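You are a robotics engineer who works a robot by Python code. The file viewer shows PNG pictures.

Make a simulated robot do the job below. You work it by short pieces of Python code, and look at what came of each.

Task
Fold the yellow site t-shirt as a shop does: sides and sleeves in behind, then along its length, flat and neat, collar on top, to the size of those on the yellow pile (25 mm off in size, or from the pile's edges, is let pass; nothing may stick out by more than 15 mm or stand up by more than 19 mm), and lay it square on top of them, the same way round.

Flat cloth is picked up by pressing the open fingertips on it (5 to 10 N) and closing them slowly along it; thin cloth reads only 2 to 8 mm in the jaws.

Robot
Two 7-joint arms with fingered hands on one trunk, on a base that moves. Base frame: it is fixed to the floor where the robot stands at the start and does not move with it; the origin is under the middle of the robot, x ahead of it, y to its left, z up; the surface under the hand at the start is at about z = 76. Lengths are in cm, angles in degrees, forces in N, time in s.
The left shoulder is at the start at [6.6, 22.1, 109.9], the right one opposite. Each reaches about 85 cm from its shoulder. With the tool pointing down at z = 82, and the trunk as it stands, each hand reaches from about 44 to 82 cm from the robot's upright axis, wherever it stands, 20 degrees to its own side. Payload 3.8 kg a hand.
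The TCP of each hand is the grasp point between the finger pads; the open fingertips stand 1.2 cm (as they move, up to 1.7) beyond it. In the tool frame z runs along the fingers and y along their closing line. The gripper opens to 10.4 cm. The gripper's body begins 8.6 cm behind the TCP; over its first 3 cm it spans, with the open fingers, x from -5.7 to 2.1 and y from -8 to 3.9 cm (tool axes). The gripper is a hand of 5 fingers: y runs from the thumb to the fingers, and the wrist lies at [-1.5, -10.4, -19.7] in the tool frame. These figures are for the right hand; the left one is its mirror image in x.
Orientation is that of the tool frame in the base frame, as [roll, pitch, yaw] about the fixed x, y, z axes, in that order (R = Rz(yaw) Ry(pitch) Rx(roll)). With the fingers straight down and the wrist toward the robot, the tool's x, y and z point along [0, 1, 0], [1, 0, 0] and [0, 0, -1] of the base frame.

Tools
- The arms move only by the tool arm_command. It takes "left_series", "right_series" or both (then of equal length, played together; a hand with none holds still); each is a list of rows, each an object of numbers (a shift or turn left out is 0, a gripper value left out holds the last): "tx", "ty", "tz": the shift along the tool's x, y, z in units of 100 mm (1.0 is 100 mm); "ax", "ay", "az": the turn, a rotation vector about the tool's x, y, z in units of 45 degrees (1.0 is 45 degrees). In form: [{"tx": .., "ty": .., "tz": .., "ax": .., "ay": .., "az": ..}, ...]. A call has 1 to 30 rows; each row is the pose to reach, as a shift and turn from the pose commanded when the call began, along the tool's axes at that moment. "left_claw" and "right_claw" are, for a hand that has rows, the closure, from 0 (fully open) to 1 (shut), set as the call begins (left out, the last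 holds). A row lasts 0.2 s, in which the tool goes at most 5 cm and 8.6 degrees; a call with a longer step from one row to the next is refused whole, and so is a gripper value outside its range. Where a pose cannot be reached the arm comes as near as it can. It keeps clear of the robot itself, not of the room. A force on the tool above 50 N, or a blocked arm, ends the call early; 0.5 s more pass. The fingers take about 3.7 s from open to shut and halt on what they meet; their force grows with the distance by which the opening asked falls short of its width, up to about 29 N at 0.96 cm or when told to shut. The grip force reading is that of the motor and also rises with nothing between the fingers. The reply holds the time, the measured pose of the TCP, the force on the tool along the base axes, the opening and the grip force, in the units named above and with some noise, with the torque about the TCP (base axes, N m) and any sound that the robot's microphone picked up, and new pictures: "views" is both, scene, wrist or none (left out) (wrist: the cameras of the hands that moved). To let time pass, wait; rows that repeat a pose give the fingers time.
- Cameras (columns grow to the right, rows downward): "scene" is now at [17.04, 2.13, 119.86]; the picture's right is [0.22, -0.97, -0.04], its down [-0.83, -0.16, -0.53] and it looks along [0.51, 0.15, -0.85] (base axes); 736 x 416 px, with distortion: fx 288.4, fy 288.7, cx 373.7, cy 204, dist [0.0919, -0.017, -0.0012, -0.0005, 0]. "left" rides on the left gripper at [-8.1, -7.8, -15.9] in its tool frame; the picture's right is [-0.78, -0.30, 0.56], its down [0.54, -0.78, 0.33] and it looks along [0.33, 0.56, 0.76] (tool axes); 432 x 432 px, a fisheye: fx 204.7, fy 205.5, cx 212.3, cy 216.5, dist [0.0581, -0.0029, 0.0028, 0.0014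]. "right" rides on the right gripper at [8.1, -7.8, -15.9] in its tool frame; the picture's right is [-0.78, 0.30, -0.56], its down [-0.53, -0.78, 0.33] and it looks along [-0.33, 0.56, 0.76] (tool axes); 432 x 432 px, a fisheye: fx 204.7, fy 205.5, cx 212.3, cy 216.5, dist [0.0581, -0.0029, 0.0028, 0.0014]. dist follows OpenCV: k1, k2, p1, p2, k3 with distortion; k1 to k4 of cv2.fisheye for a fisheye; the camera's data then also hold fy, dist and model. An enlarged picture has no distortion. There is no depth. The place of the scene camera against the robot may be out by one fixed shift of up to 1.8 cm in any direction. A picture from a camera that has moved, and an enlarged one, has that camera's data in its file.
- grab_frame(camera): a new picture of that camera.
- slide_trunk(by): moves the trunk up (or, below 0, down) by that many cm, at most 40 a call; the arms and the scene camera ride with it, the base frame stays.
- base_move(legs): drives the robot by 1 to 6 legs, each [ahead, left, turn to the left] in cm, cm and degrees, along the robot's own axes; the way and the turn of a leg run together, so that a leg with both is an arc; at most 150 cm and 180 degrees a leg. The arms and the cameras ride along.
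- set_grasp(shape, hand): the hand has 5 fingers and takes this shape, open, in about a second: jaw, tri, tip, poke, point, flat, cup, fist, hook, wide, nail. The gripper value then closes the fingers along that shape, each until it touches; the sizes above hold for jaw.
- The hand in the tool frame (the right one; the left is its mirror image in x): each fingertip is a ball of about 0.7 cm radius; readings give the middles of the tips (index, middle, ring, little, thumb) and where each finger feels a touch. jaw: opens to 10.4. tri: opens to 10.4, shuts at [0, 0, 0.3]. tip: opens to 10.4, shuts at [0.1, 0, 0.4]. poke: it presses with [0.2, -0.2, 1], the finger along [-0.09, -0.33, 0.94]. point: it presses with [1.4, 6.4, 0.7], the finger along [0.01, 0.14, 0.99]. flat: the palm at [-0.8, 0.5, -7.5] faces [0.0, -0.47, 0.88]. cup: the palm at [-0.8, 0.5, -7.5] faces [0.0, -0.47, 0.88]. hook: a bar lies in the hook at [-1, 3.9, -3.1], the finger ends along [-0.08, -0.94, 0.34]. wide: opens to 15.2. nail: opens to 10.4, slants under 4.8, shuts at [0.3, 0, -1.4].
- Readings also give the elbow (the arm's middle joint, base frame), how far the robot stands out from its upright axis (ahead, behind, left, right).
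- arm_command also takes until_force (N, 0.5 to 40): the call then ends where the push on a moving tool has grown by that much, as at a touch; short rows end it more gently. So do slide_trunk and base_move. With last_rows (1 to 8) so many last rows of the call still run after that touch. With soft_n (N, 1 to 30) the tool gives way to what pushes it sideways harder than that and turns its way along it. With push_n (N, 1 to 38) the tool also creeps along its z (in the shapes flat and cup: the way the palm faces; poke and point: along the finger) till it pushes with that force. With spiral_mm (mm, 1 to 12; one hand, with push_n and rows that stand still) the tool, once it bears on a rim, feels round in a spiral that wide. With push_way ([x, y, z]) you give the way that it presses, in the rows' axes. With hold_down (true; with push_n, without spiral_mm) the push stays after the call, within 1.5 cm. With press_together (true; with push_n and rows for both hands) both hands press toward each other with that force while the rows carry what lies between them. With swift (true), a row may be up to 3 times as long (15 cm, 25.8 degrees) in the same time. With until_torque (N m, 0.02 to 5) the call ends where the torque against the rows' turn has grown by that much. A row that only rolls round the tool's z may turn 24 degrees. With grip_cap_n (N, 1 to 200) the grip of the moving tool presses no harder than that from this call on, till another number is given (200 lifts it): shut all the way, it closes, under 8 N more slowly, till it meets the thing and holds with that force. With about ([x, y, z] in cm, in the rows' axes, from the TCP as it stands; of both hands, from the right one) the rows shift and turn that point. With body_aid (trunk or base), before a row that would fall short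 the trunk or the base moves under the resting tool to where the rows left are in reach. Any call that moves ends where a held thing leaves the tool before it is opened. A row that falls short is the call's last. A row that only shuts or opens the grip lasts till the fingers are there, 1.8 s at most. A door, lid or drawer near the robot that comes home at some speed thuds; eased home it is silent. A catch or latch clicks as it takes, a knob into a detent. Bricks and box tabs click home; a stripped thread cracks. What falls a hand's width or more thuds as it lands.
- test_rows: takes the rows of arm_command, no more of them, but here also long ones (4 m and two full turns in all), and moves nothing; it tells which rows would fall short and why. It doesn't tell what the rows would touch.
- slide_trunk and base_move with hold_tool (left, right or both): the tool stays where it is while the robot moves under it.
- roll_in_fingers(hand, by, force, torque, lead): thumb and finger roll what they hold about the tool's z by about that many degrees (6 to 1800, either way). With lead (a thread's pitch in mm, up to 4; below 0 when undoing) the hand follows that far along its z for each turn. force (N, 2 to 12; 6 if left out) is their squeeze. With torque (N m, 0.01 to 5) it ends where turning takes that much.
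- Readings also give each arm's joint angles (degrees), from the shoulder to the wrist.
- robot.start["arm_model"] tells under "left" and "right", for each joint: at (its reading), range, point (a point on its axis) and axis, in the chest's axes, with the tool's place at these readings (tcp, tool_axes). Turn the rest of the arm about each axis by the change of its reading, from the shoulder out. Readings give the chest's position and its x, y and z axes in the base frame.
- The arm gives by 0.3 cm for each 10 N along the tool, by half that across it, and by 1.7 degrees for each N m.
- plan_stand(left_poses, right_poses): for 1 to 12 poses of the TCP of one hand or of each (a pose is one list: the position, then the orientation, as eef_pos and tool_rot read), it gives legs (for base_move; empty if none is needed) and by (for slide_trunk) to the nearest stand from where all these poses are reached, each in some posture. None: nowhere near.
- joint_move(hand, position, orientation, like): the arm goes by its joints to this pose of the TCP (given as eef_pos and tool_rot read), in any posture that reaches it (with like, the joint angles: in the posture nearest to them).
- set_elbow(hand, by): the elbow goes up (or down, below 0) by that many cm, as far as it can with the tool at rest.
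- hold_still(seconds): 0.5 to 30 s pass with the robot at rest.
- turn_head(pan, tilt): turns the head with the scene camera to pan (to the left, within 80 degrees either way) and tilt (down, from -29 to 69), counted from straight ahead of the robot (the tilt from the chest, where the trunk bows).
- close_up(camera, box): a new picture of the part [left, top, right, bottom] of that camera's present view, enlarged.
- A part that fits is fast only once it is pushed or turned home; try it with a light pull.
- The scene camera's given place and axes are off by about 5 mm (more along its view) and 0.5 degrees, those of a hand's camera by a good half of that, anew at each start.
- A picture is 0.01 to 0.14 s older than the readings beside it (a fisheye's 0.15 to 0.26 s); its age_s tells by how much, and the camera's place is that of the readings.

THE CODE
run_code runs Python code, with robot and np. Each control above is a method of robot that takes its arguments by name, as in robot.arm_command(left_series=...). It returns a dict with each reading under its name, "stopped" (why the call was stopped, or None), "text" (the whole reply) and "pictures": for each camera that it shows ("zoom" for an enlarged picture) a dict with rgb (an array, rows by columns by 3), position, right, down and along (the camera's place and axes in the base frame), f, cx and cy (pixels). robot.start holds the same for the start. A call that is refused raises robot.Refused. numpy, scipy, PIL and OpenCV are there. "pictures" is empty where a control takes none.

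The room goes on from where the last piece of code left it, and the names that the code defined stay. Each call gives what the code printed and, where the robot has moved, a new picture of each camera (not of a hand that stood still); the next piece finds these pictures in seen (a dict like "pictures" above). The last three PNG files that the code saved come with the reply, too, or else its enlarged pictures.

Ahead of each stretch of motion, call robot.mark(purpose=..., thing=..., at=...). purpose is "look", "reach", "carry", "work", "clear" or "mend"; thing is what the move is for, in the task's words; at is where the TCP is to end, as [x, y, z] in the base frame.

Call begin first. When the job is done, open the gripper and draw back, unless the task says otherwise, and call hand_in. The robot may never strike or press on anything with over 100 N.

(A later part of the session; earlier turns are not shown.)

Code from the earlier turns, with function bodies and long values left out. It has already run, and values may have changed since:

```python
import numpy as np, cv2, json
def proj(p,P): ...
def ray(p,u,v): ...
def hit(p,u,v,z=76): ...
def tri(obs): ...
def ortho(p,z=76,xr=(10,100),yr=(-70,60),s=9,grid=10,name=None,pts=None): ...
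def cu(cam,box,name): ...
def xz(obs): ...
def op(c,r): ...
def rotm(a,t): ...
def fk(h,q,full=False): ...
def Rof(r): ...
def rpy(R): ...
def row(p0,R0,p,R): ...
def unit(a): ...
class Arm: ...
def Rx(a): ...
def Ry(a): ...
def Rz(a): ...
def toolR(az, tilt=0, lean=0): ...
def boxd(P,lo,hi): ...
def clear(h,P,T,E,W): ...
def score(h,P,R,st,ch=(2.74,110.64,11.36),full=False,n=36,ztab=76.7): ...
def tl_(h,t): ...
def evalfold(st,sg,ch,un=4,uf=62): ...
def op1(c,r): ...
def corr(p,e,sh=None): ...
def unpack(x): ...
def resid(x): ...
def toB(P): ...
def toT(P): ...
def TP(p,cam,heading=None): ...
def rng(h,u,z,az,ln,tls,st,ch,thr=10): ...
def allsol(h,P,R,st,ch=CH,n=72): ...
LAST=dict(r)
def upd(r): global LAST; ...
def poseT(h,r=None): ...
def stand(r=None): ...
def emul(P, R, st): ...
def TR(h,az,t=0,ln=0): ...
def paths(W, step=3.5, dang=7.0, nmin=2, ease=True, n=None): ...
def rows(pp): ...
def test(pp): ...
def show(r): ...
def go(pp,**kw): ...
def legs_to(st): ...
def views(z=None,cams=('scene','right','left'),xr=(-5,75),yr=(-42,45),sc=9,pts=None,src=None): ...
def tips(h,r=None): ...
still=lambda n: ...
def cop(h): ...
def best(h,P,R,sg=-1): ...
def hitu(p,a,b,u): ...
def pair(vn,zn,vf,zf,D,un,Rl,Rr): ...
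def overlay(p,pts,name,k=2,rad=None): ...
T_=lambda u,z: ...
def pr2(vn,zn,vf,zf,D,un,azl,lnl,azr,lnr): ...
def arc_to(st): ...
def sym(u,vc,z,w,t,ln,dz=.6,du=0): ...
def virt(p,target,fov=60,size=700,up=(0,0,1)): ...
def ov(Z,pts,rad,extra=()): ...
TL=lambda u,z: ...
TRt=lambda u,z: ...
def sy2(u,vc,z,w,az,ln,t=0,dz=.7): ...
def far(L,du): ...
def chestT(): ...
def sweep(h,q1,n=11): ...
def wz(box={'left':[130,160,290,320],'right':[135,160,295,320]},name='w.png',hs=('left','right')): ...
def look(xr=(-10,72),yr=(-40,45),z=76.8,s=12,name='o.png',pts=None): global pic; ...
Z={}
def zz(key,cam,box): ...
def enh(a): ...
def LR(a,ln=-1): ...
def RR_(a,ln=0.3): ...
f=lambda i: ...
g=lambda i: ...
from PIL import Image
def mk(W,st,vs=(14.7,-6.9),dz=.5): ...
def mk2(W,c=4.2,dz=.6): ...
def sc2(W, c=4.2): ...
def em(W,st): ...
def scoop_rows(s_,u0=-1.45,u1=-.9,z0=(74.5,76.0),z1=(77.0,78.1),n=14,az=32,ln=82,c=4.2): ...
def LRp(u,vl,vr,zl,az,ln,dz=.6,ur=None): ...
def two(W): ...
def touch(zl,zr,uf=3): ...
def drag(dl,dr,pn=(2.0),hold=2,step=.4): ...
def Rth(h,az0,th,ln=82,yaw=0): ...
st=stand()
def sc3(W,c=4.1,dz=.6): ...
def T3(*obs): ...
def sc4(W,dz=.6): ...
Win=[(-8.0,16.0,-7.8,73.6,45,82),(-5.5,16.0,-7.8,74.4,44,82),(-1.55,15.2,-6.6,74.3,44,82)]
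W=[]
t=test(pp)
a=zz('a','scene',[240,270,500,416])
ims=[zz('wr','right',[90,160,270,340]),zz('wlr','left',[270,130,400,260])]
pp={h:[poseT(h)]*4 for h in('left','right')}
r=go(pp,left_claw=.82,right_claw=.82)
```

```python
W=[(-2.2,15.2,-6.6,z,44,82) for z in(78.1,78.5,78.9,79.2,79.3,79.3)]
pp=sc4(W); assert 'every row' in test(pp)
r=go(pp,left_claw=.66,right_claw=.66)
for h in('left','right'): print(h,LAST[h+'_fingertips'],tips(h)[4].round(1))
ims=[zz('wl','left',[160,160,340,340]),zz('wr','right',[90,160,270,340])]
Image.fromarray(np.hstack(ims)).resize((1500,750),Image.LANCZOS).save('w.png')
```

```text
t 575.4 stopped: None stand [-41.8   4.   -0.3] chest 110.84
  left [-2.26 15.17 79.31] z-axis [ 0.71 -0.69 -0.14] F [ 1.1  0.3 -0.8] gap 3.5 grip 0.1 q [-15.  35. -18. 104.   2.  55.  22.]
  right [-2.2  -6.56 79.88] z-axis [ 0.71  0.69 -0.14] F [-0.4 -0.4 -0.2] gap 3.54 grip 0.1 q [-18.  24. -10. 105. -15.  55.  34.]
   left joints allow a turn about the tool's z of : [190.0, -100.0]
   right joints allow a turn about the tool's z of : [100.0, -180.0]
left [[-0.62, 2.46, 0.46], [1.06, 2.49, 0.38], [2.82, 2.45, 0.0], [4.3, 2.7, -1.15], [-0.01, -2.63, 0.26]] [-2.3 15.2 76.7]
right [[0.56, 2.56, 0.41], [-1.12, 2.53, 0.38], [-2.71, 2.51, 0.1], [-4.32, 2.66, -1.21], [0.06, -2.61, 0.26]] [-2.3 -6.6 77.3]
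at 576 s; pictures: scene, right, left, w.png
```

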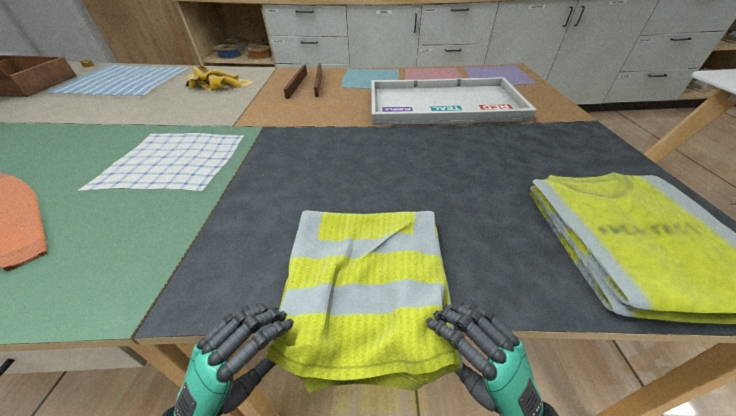

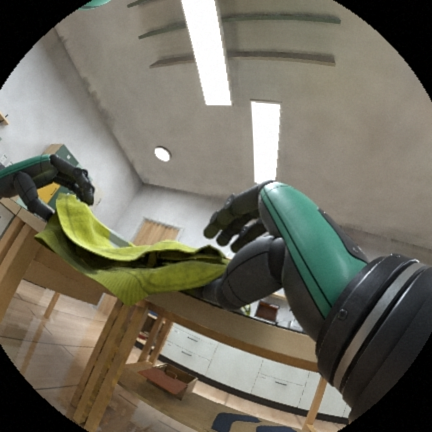

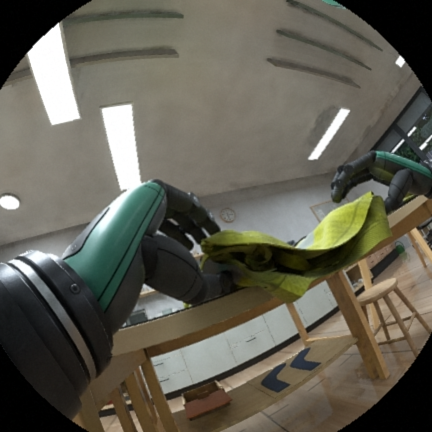

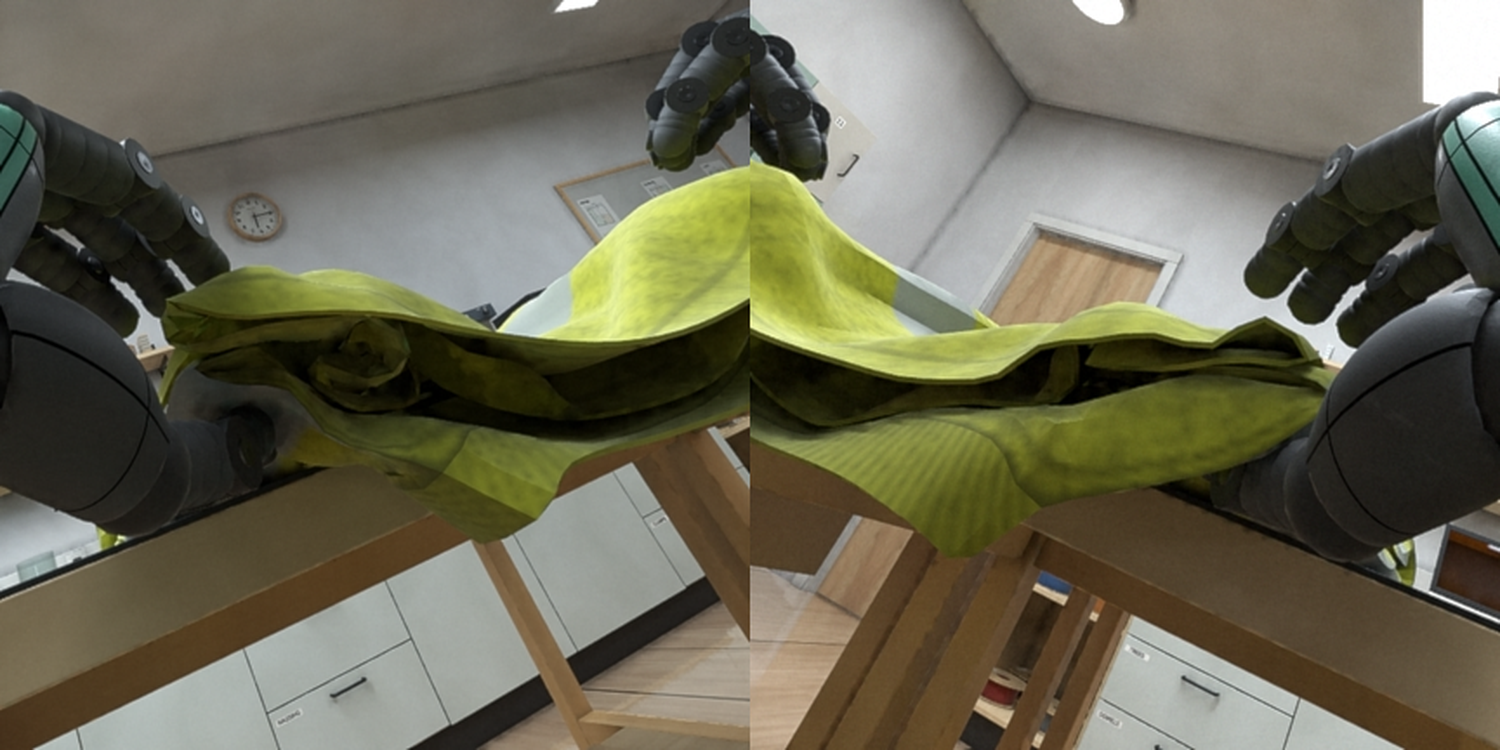

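```python
robot.mark(purpose='reach',thing='yellow site t-shirt',at=toB([-2.2,4.3,79]).tolist())
W=[(-2.2,15.2,-6.6,z,44,82) for z in(79.3,79.3,79.2,79.1,79.0,78.9,78.8,78.8,78.8,78.8)]
pp=sc4(W); assert 'every row' in test(pp)
r=go(pp,left_claw=1,right_claw=1,grip_cap_n=12)
for h in('left','right'): print(h,LAST[h+'_fingertips'])
ims=[zz('wl','left',[160,160,340,340]),zz('wr','right',[90,160,270,340])]
Image.fromarray(np.hstack(ims)).resize((1500,750),Image.LANCZOS).save('w.png')
look(xr=(-12,34),yr=(-18,26),z=78.5,s=22)
```

```text
t 578.2 stopped: None stand [-41.8   4.   -0.3] chest 110.84
  left [-2.25 15.18 78.79] z-axis [ 0.71 -0.69 -0.14] F [ 0.9  0.3 -0.6] gap 0.0 grip 12.5 q [-15.  35. -18. 103.   2.  56.  22.]
  right [-2.17 -6.69 79.45] z-axis [ 0.71  0.69 -0.14] F [-0.5 -0.4  0.3] gap 0.0 grip 11.9 q [-17.  24. -10. 104. -15.  56.  34.]
   left_mean force : [0.94, 0.1, -0.54]
   right_mean force : [-0.46, -0.49, 0.33]
   left joints allow a turn about the tool's z of : [190.0, -100.0]
   right joints allow a turn about the tool's z of : [100.0, -190.0]
left [[-0.62, 0.74, 0.59], [0.95, 0.45, 0.59], [2.79, -0.04, 0.1], [4.36, 0.12, -1.19], [0.08, -1.12, 0.42]]
right [[0.6, 0.42, 0.4], [-1.09, 0.66, 0.47], [-2.75, 0.01, -0.02], [-4.31, 0.21, -1.21], [0.02, -1.24, 0.51]]
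at 578 s; pictures: scene, right, left, w.png, o.png
```

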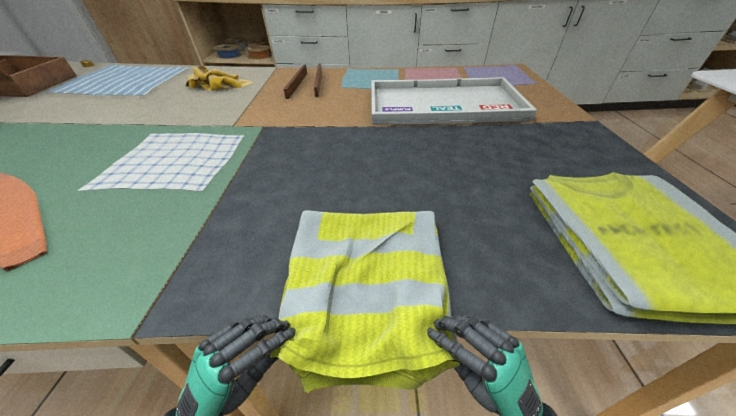

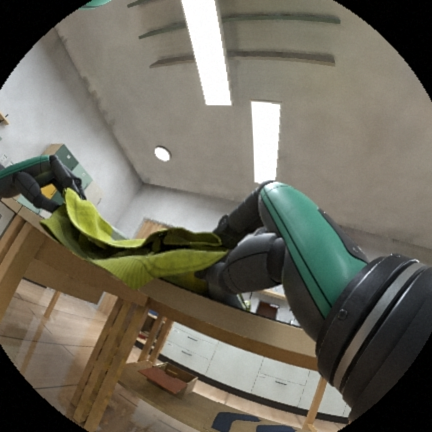

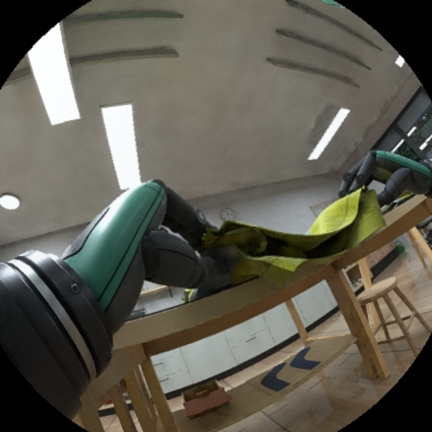

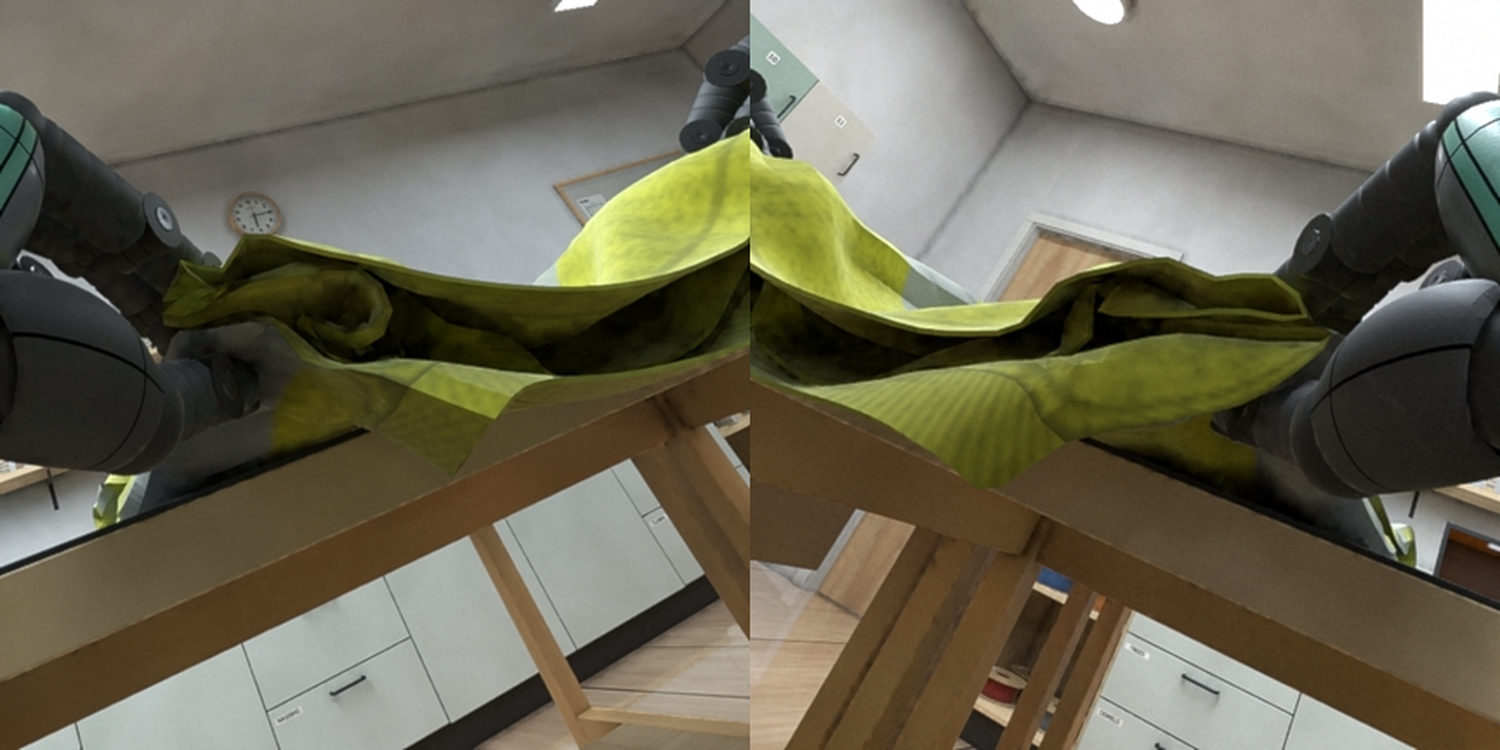

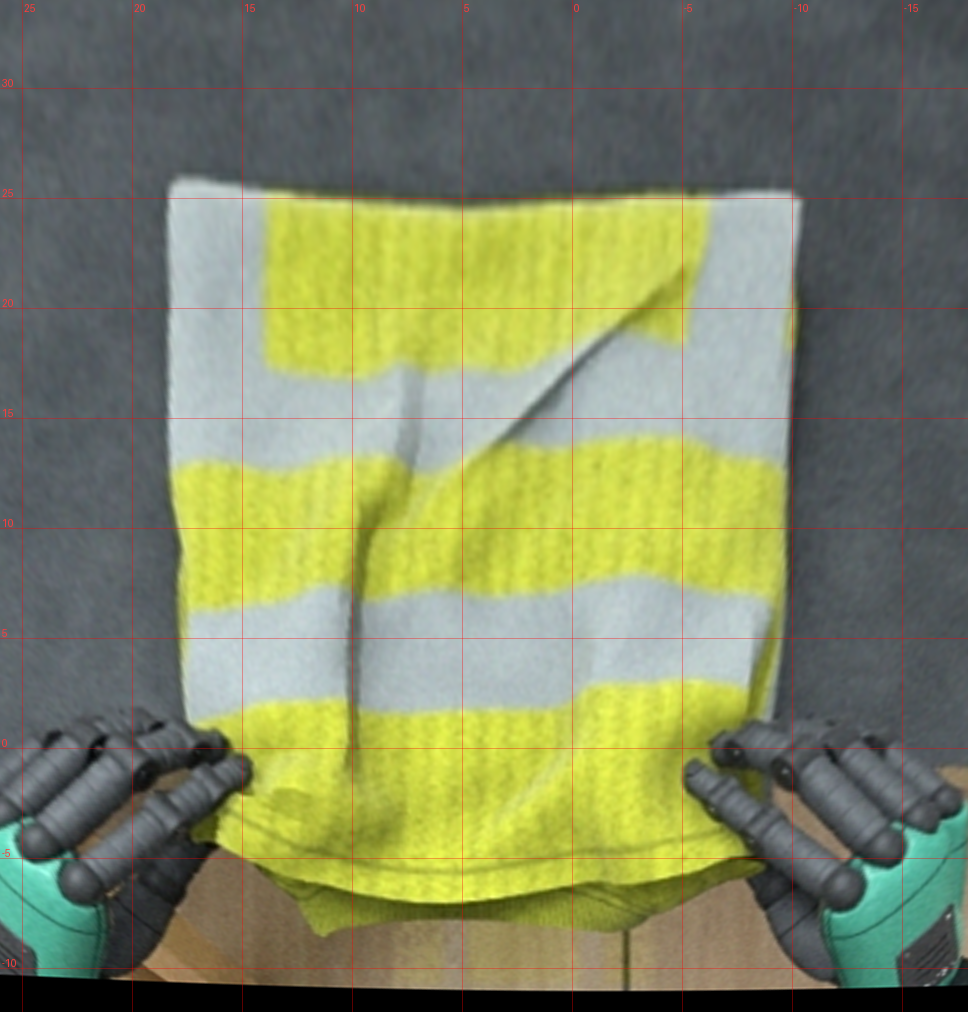

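```python
def fl(W,c,s_=21.9,dz=.6,az0=44,du=0):
    return {'left':[(np.array([u+du,c+s_/2,z]),Rth('left',az0,th)) for u,z,th in W],'right':[(np.array([u-du,c-s_/2,z+dz]),Rth('right',az0,th)) for u,z,th in W]}
for Wl in ([(-0.5,86,13),(3.5,94,33),(9,102,58),(13,108,78),(13,112.5,90)],[(0,86,10),(5,94,28),(12,102,55),(16,108,78),(16,112.5,90)]):
    pp=paths(fl(Wl,4.25),step=2.6,dang=6); print(len(pp['left']),test(pp))
    for u,z,th in Wl: print(u,z,th,'%.0f'%score('left',[u,15.2,z],Rth('left',44,th),st),end=' | ')
    print()
Wd=[(13,112.5,90),(5,110,95),(5,107,97),(11,102,105),(18,96,113),(22,92,118)]
pp=paths(fl([(-0.5,86,13),(3.5,94,33),(9,102,58),(13,108,78)]+Wd,4.25),step=4.5,dang=8.4,ease=False); print(len(pp['left']),test(pp) if len(pp['left'])<=30 else '')
for su in(-29,-28):
  print([round(score('left',[u,10.95,z],Rth('left',44,th),(su,0,0))) for u,z,th in[(22,92,118),(26,89,128),(29,86,135),(30,83,135),(30,83,140),(30,83,145),(33,84,135)]])
```

```text
18 every row is in reach
-0.5 86 13 20 | 3.5 94 33 5 | 9 102 58 12 | 13 108 78 31 | 13 112.5 90 43 | 
19 every row is in reach
0 86 10 22 | 5 94 28 9 | 12 102 55 17 | 16 108 78 38 | 16 112.5 90 50 | 
19 every row is in reach
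[44, 43, 39, 36, 28, 18, 18]
[42, 43, 40, 40, 34, 26, 26]
at 578 s; pictures: scene
```

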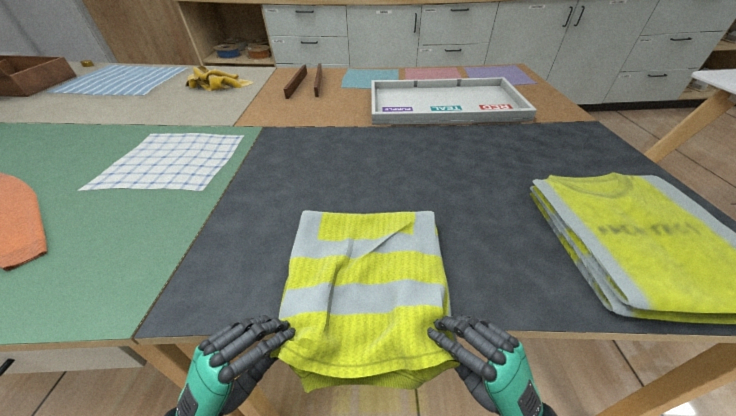

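```python
robot.mark(purpose='carry',thing='yellow site t-shirt',at=toB([30,-48.6,83]).tolist())
Wl=[(-0.3,86,13),(4,94,33),(10,102,58),(13.5,107.5,78),(13.5,112,90)]
pp=paths(fl(Wl,4.25,s_=22.0),step=2.2,dang=5); t=test(pp); print(len(pp['left']),t); assert 'every row' in t
r=go(pp)
a=robot.grab_frame(camera='scene')['pictures']['scene']['rgb']; Image.fromarray(a).resize((1472,832),Image.LANCZOS).save('s.png')
wz(box={'left':[120,120,420,420],'right':[10,120,310,420]})
```

```text
21 every row is in reach
t 583.1 stopped: None stand [-41.8   4.   -0.3] chest 110.82
  left [ 13.43  15.35 111.97] z-axis [-0.13 -0.69 -0.71] F [ 0.8 -0.1 -1.2] gap 0.0 grip 12.3 q [ 79.  46. -33. 101.  86. -81.  58.]
  right [ 13.66  -6.75 112.49] z-axis [-0.14  0.69 -0.71] F [ 0.1 -0.4 -0.3] gap 0.0 grip 11.8 q [ 86.  48. -41. 100.  89. -78.  58.]
   left joints allow a turn about the tool's z of : [120.0, -110.0]
   right joints allow a turn about the tool's z of : [110.0, -130.0]
at 584 s; pictures: scene, right, left, s.png, w.png
```

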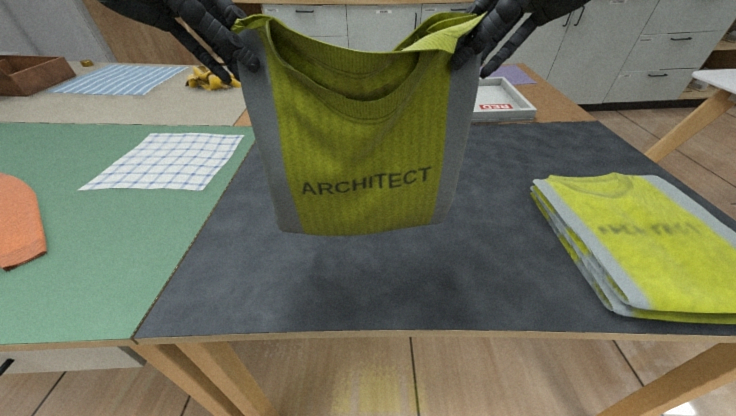

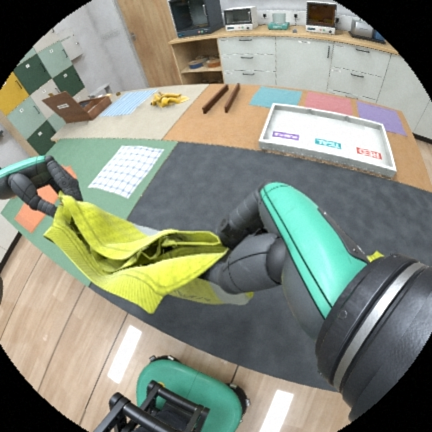

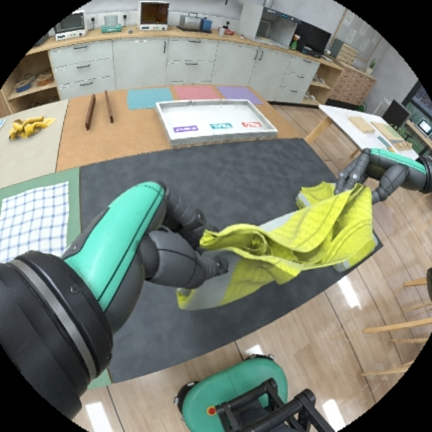

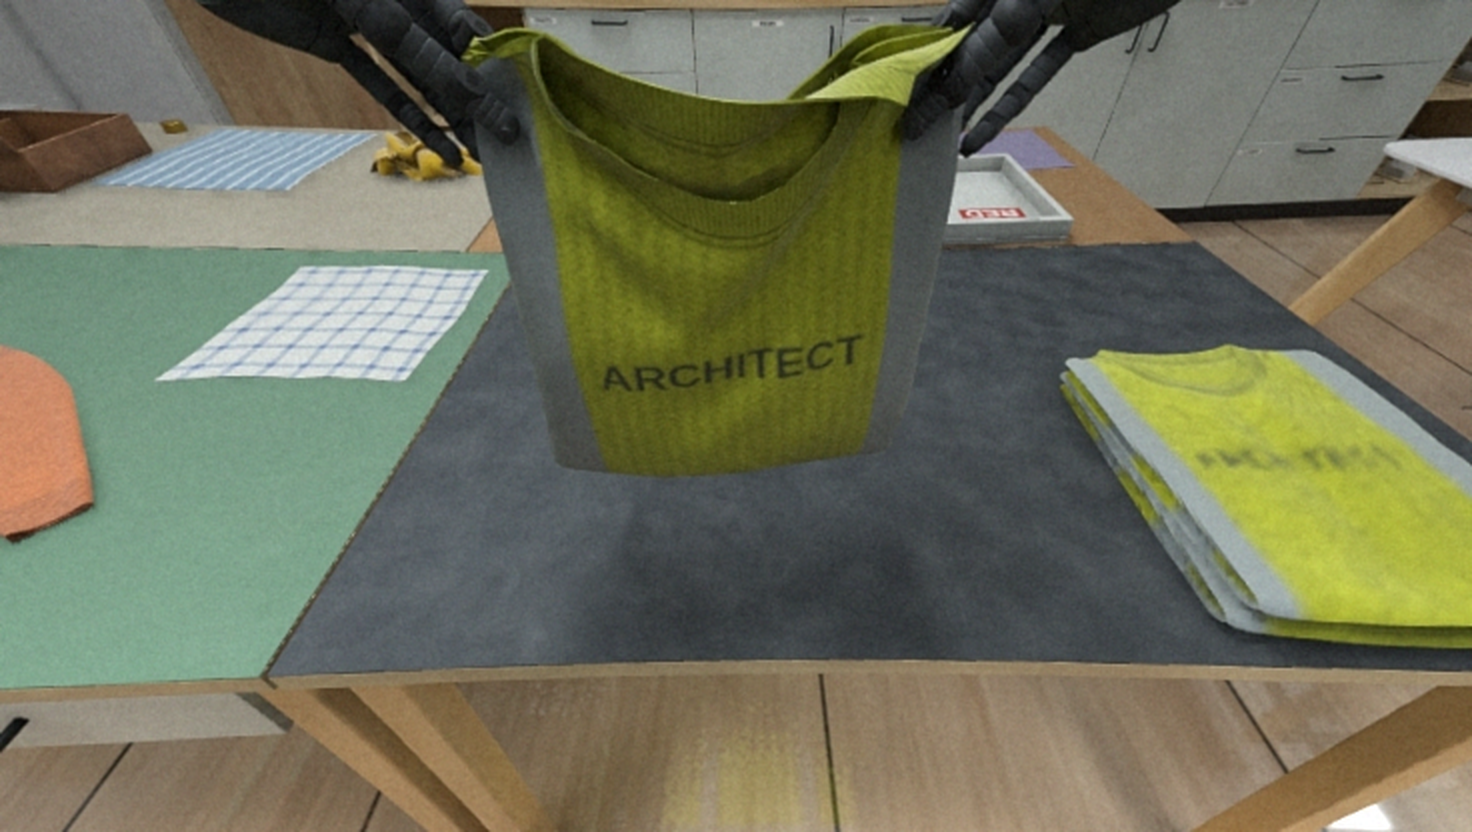

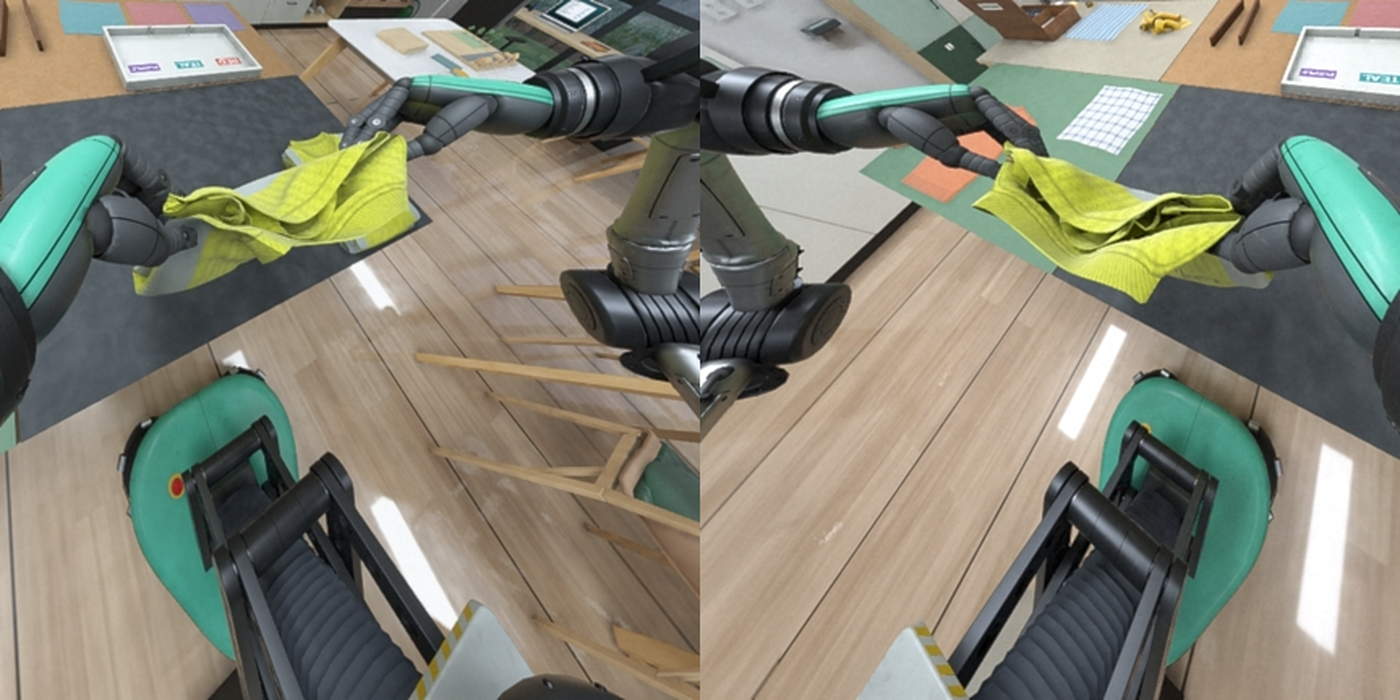

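```python
pl=TP(robot.grab_frame(camera='left')['pictures']['left'],'left'); pr=TP(robot.grab_frame(camera='right')['pictures']['right'],'right')
ortho(pl,z=0,xr=(-110,30),yr=(-200,50),s=5.5,grid=10,name='a.png')
a=np.array(ortho(pl,z=20,xr=(-70,0),yr=(-35,45),s=9,grid=5)); b=np.array(ortho(pr,z=20,xr=(-70,0),yr=(-35,45),s=9,grid=5))
Image.fromarray(np.hstack([a,b])).save('b.png')
Image.fromarray(pl['rgb']).resize((1296,1296),Image.LANCZOS).save('w.png')
print(LAST['stands out'],toT(LAST['right_elbow']),toT(LAST['left_elbow']))
```

```text
[61.0, 38.0, 50.0, 50.0] [-14.36523389 -38.56869916 106.51      ] [-14.26807646  46.067635   104.38      ]
at 584 s; pictures: a.png, b.png, w.png
```

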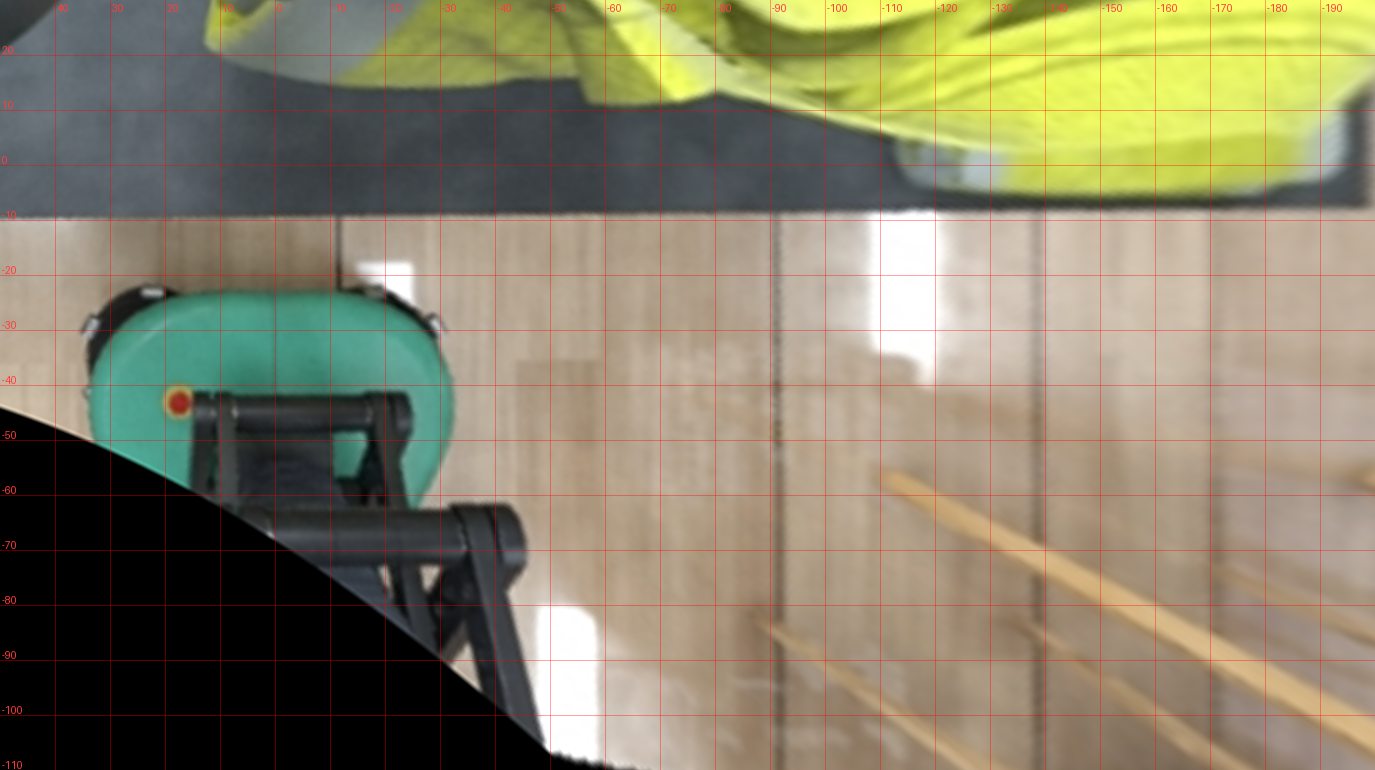

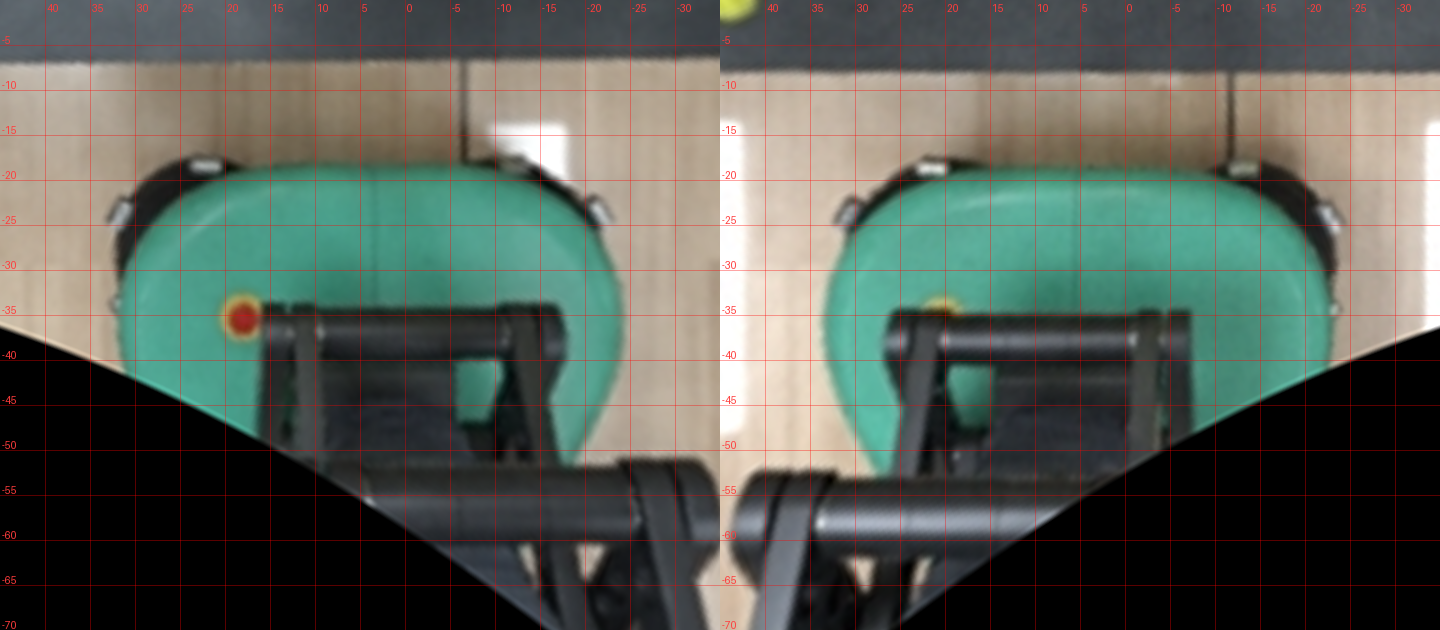

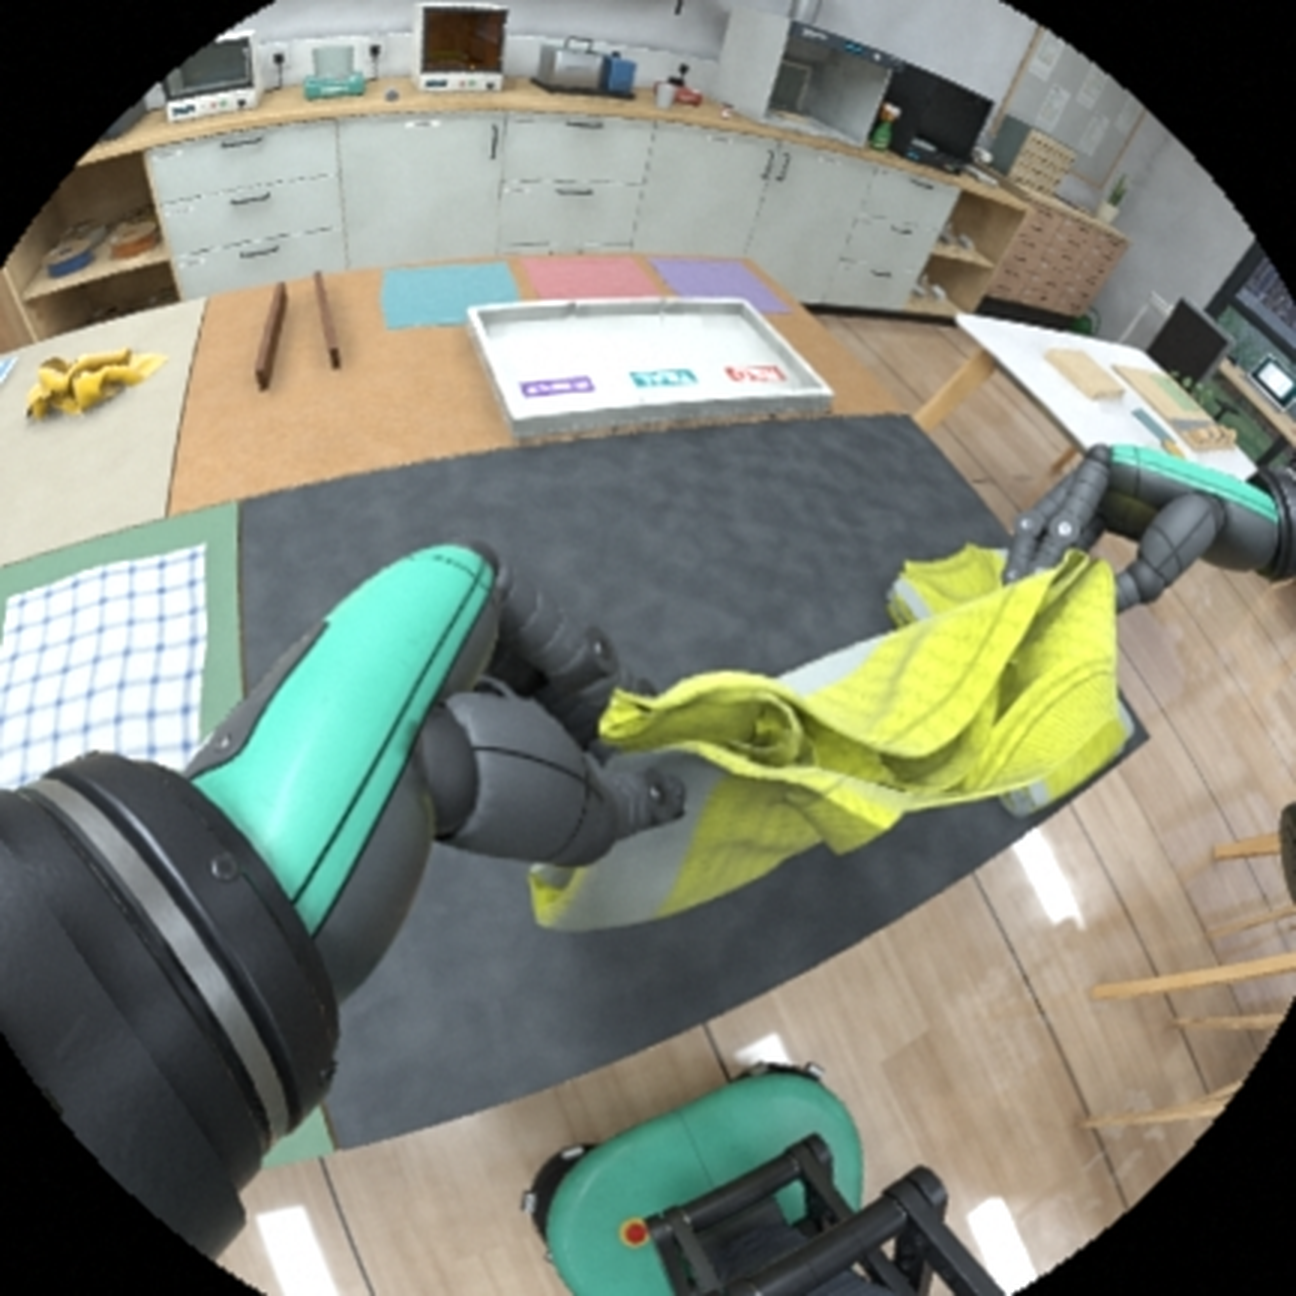

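```python
r=upd(robot.base_move(legs=arc_to((-41.8,-48.6,0.)))); show(r)
Image.fromarray(r['pictures']['scene']['rgb']).resize((1472,832),Image.LANCZOS).save('s.png')
zz('a','scene',[240,180,500,340]); ortho(Z['a'],z=80,xr=(-4,30),yr=(-68,-30),s=26,grid=2,name='a.png')
pl=TP(robot.grab_frame(camera='left')['pictures']['left'],'left'); pr=TP(robot.grab_frame(camera='right')['pictures']['right'],'right')
a=np.array(ortho(pl,z=80,xr=(-4,44),yr=(-68,-30),s=18,grid=2)); b=np.array(ortho(pr,z=80,xr=(-4,44),yr=(-68,-30),s=18,grid=2))
Image.fromarray(np.hstack([a,b])).save('b.png')
```

```text
t 587.5 stopped: None stand [-41.4 -49.    0.9] chest 110.83
  left [ 13.71 -35.82 112.01] z-axis [-0.12 -0.7  -0.71] F [ 0.4 -0.1 -1.2] gap 0.0 grip 12.1 q [ 79.  46. -33. 101.  86. -81.  58.]
  right [ 14.38 -57.99 112.51] z-axis [-0.16  0.68 -0.71] F [ 0.2 -0.1 -0.1] gap 0.0 grip 12.1 q [ 86.  48. -41. 100.  89. -78.  58.]
at 589 s; pictures: scene, right, left, s.png, a.png, b.png
```

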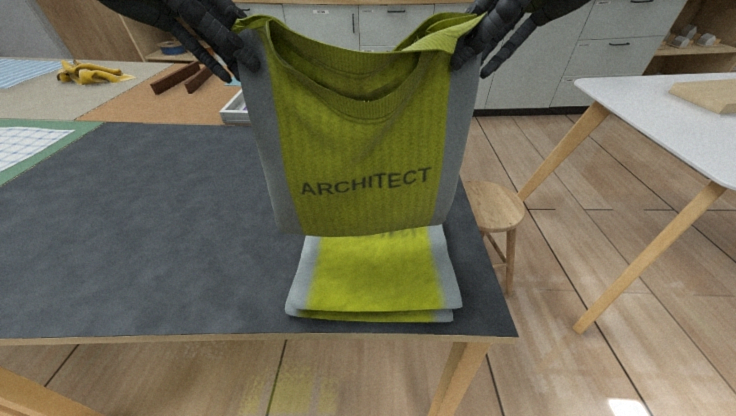

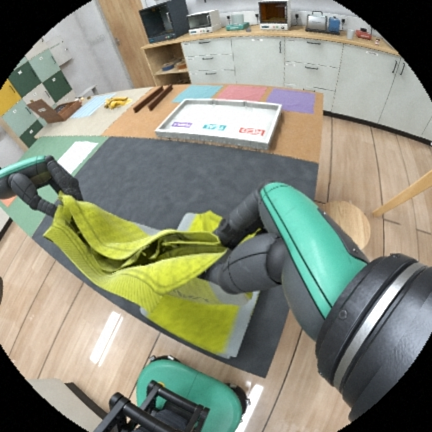

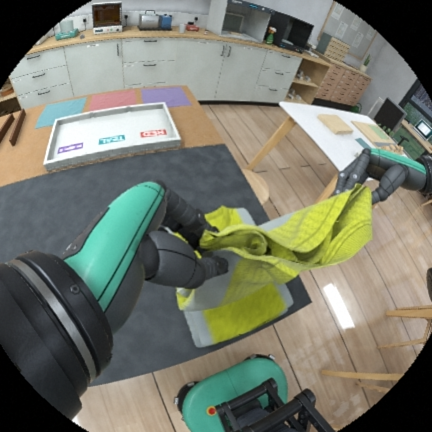

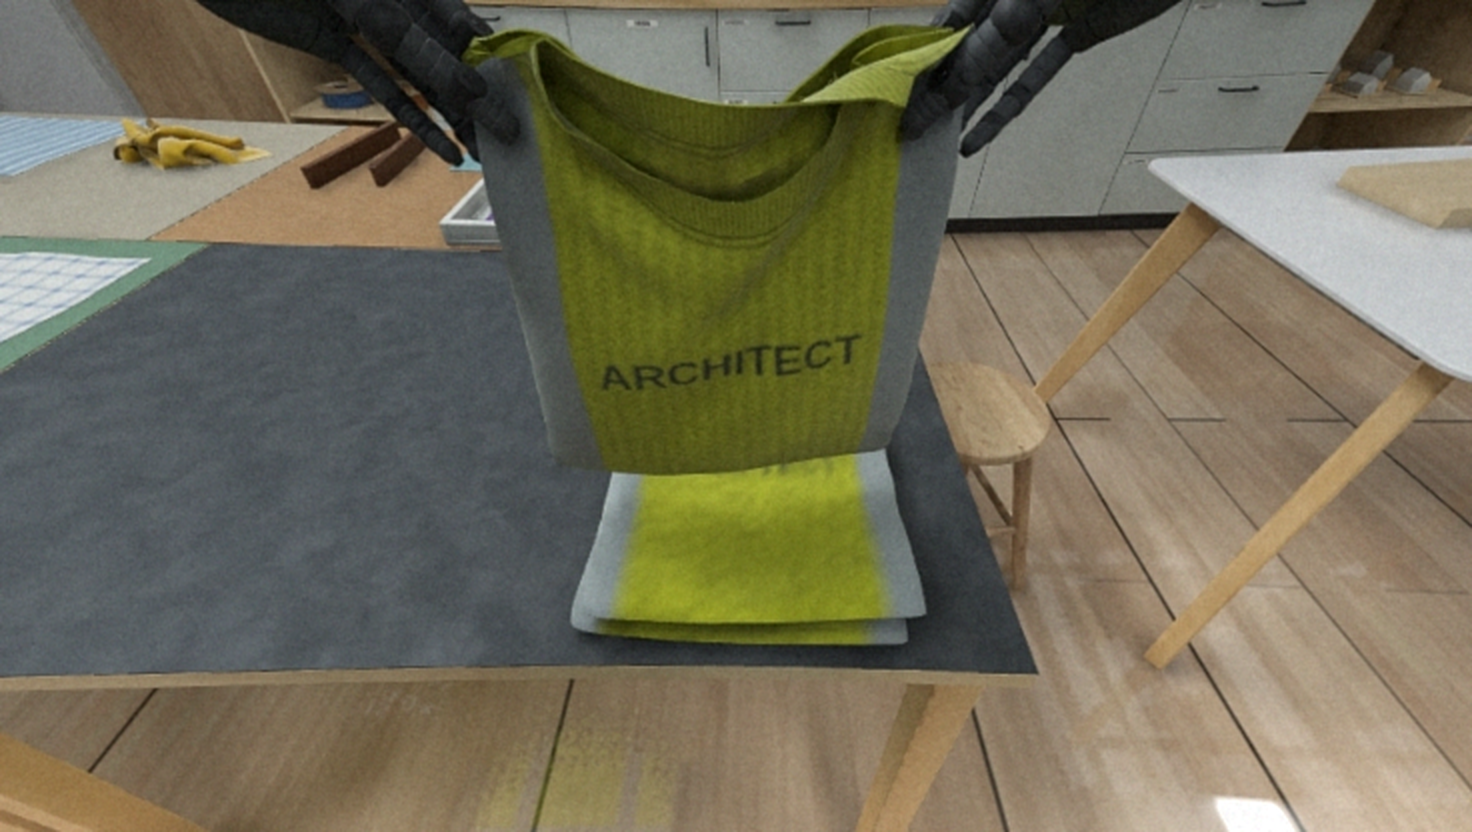

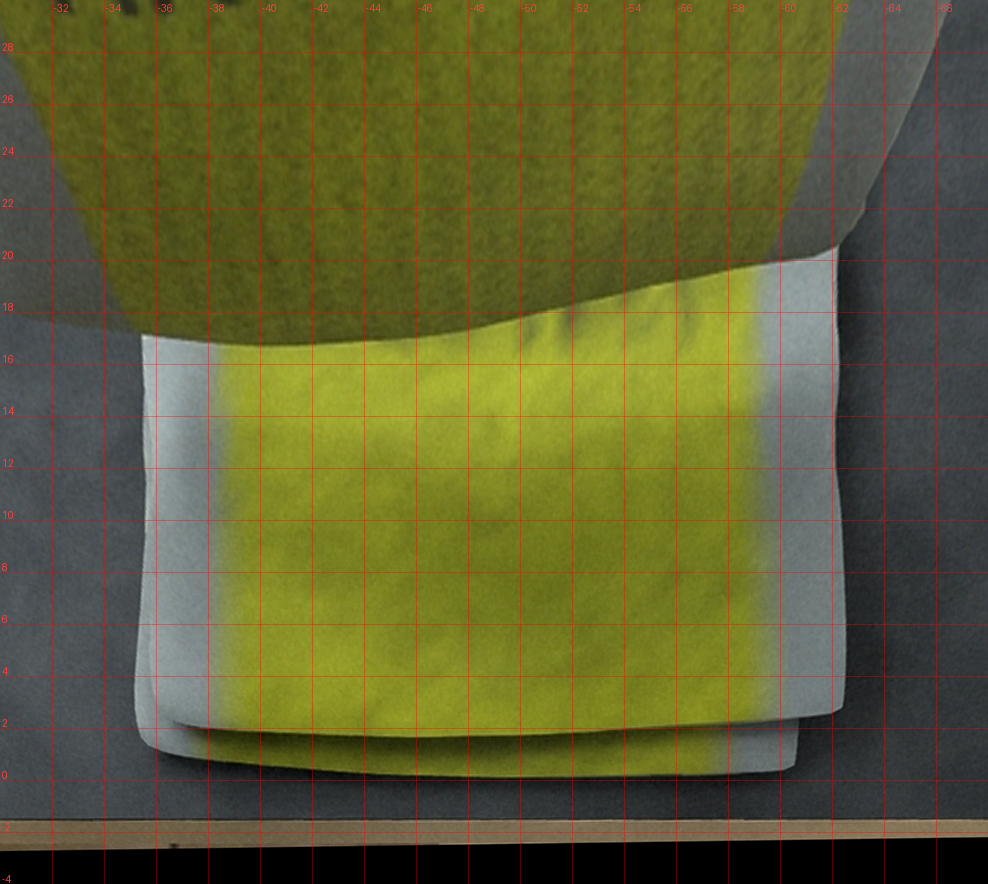

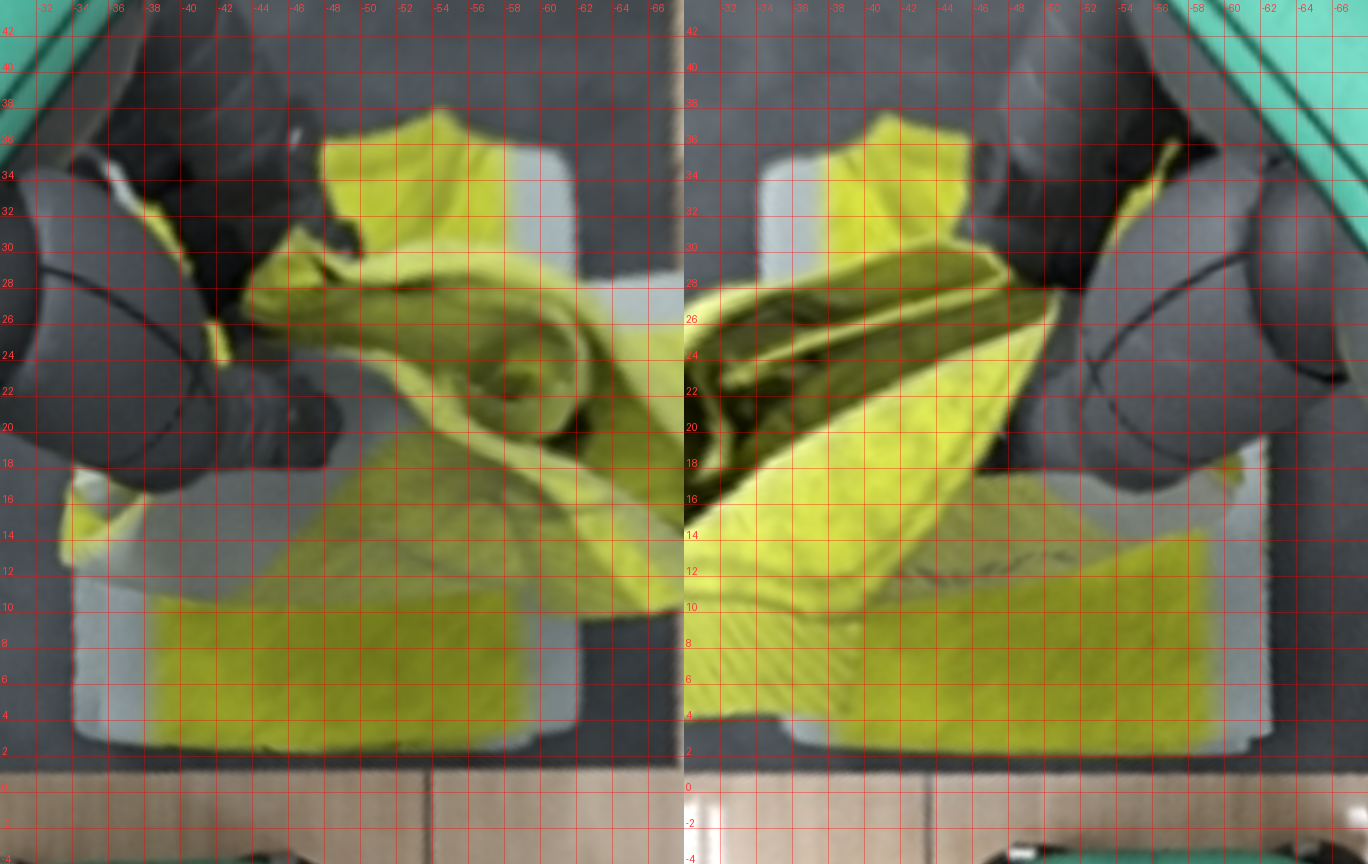

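```python
W=fl([(7,111.3,95),(1.6,109.6,100)],-48.6,s_=22.0,du=.4)
pp=paths(W,step=1.2,dang=4); t=test(pp); print(len(pp['left']),t); assert 'every row' in t
r=go(pp)
zz('a','scene',[240,220,500,367]); ortho(Z['a'],z=80.5,xr=(-6,12),yr=(-68,-30),s=30,grid=2,name='a.png')
pl=TP(robot.grab_frame(camera='left')['pictures']['left'],'left'); pr=TP(robot.grab_frame(camera='right')['pictures']['right'],'right')
a=np.array(ortho(pl,z=80.5,xr=(-8,44),yr=(-68,-30),s=18,grid=2)); b=np.array(ortho(pr,z=80.5,xr=(-8,44),yr=(-68,-30),s=18,grid=2))
Image.fromarray(np.hstack([a,b])).save('b.png'); print(pl['position'],pr['position'])
```

```text
14 every row is in reach
t 591.7 stopped: None stand [-41.4 -49.    0.9] chest 110.81
  left [  1.96 -37.82 109.57] z-axis [-0.26 -0.69 -0.68] F [ 0.7 -0.2 -1.1] gap 0.0 grip 12.3 q [ 71.  56. -27. 122.  96. -85.  73.]
  right [  1.21 -59.68 110.11] z-axis [-0.25  0.69 -0.68] F [ 0.4 -0.7 -0.3] gap 0.0 grip 12.0 q [ 75.  66. -31. 125. 102. -78.  73.]
   left joints allow a turn about the tool's z of : [170.0, -140.0]
   right joints allow a turn about the tool's z of : [140.0, -170.0]
[ -0.59804372 -31.99119829 128.27943069] [ -0.94586485 -65.35551676 128.59758548]
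at 592 s; pictures: scene, right, left, a.png, b.png
```

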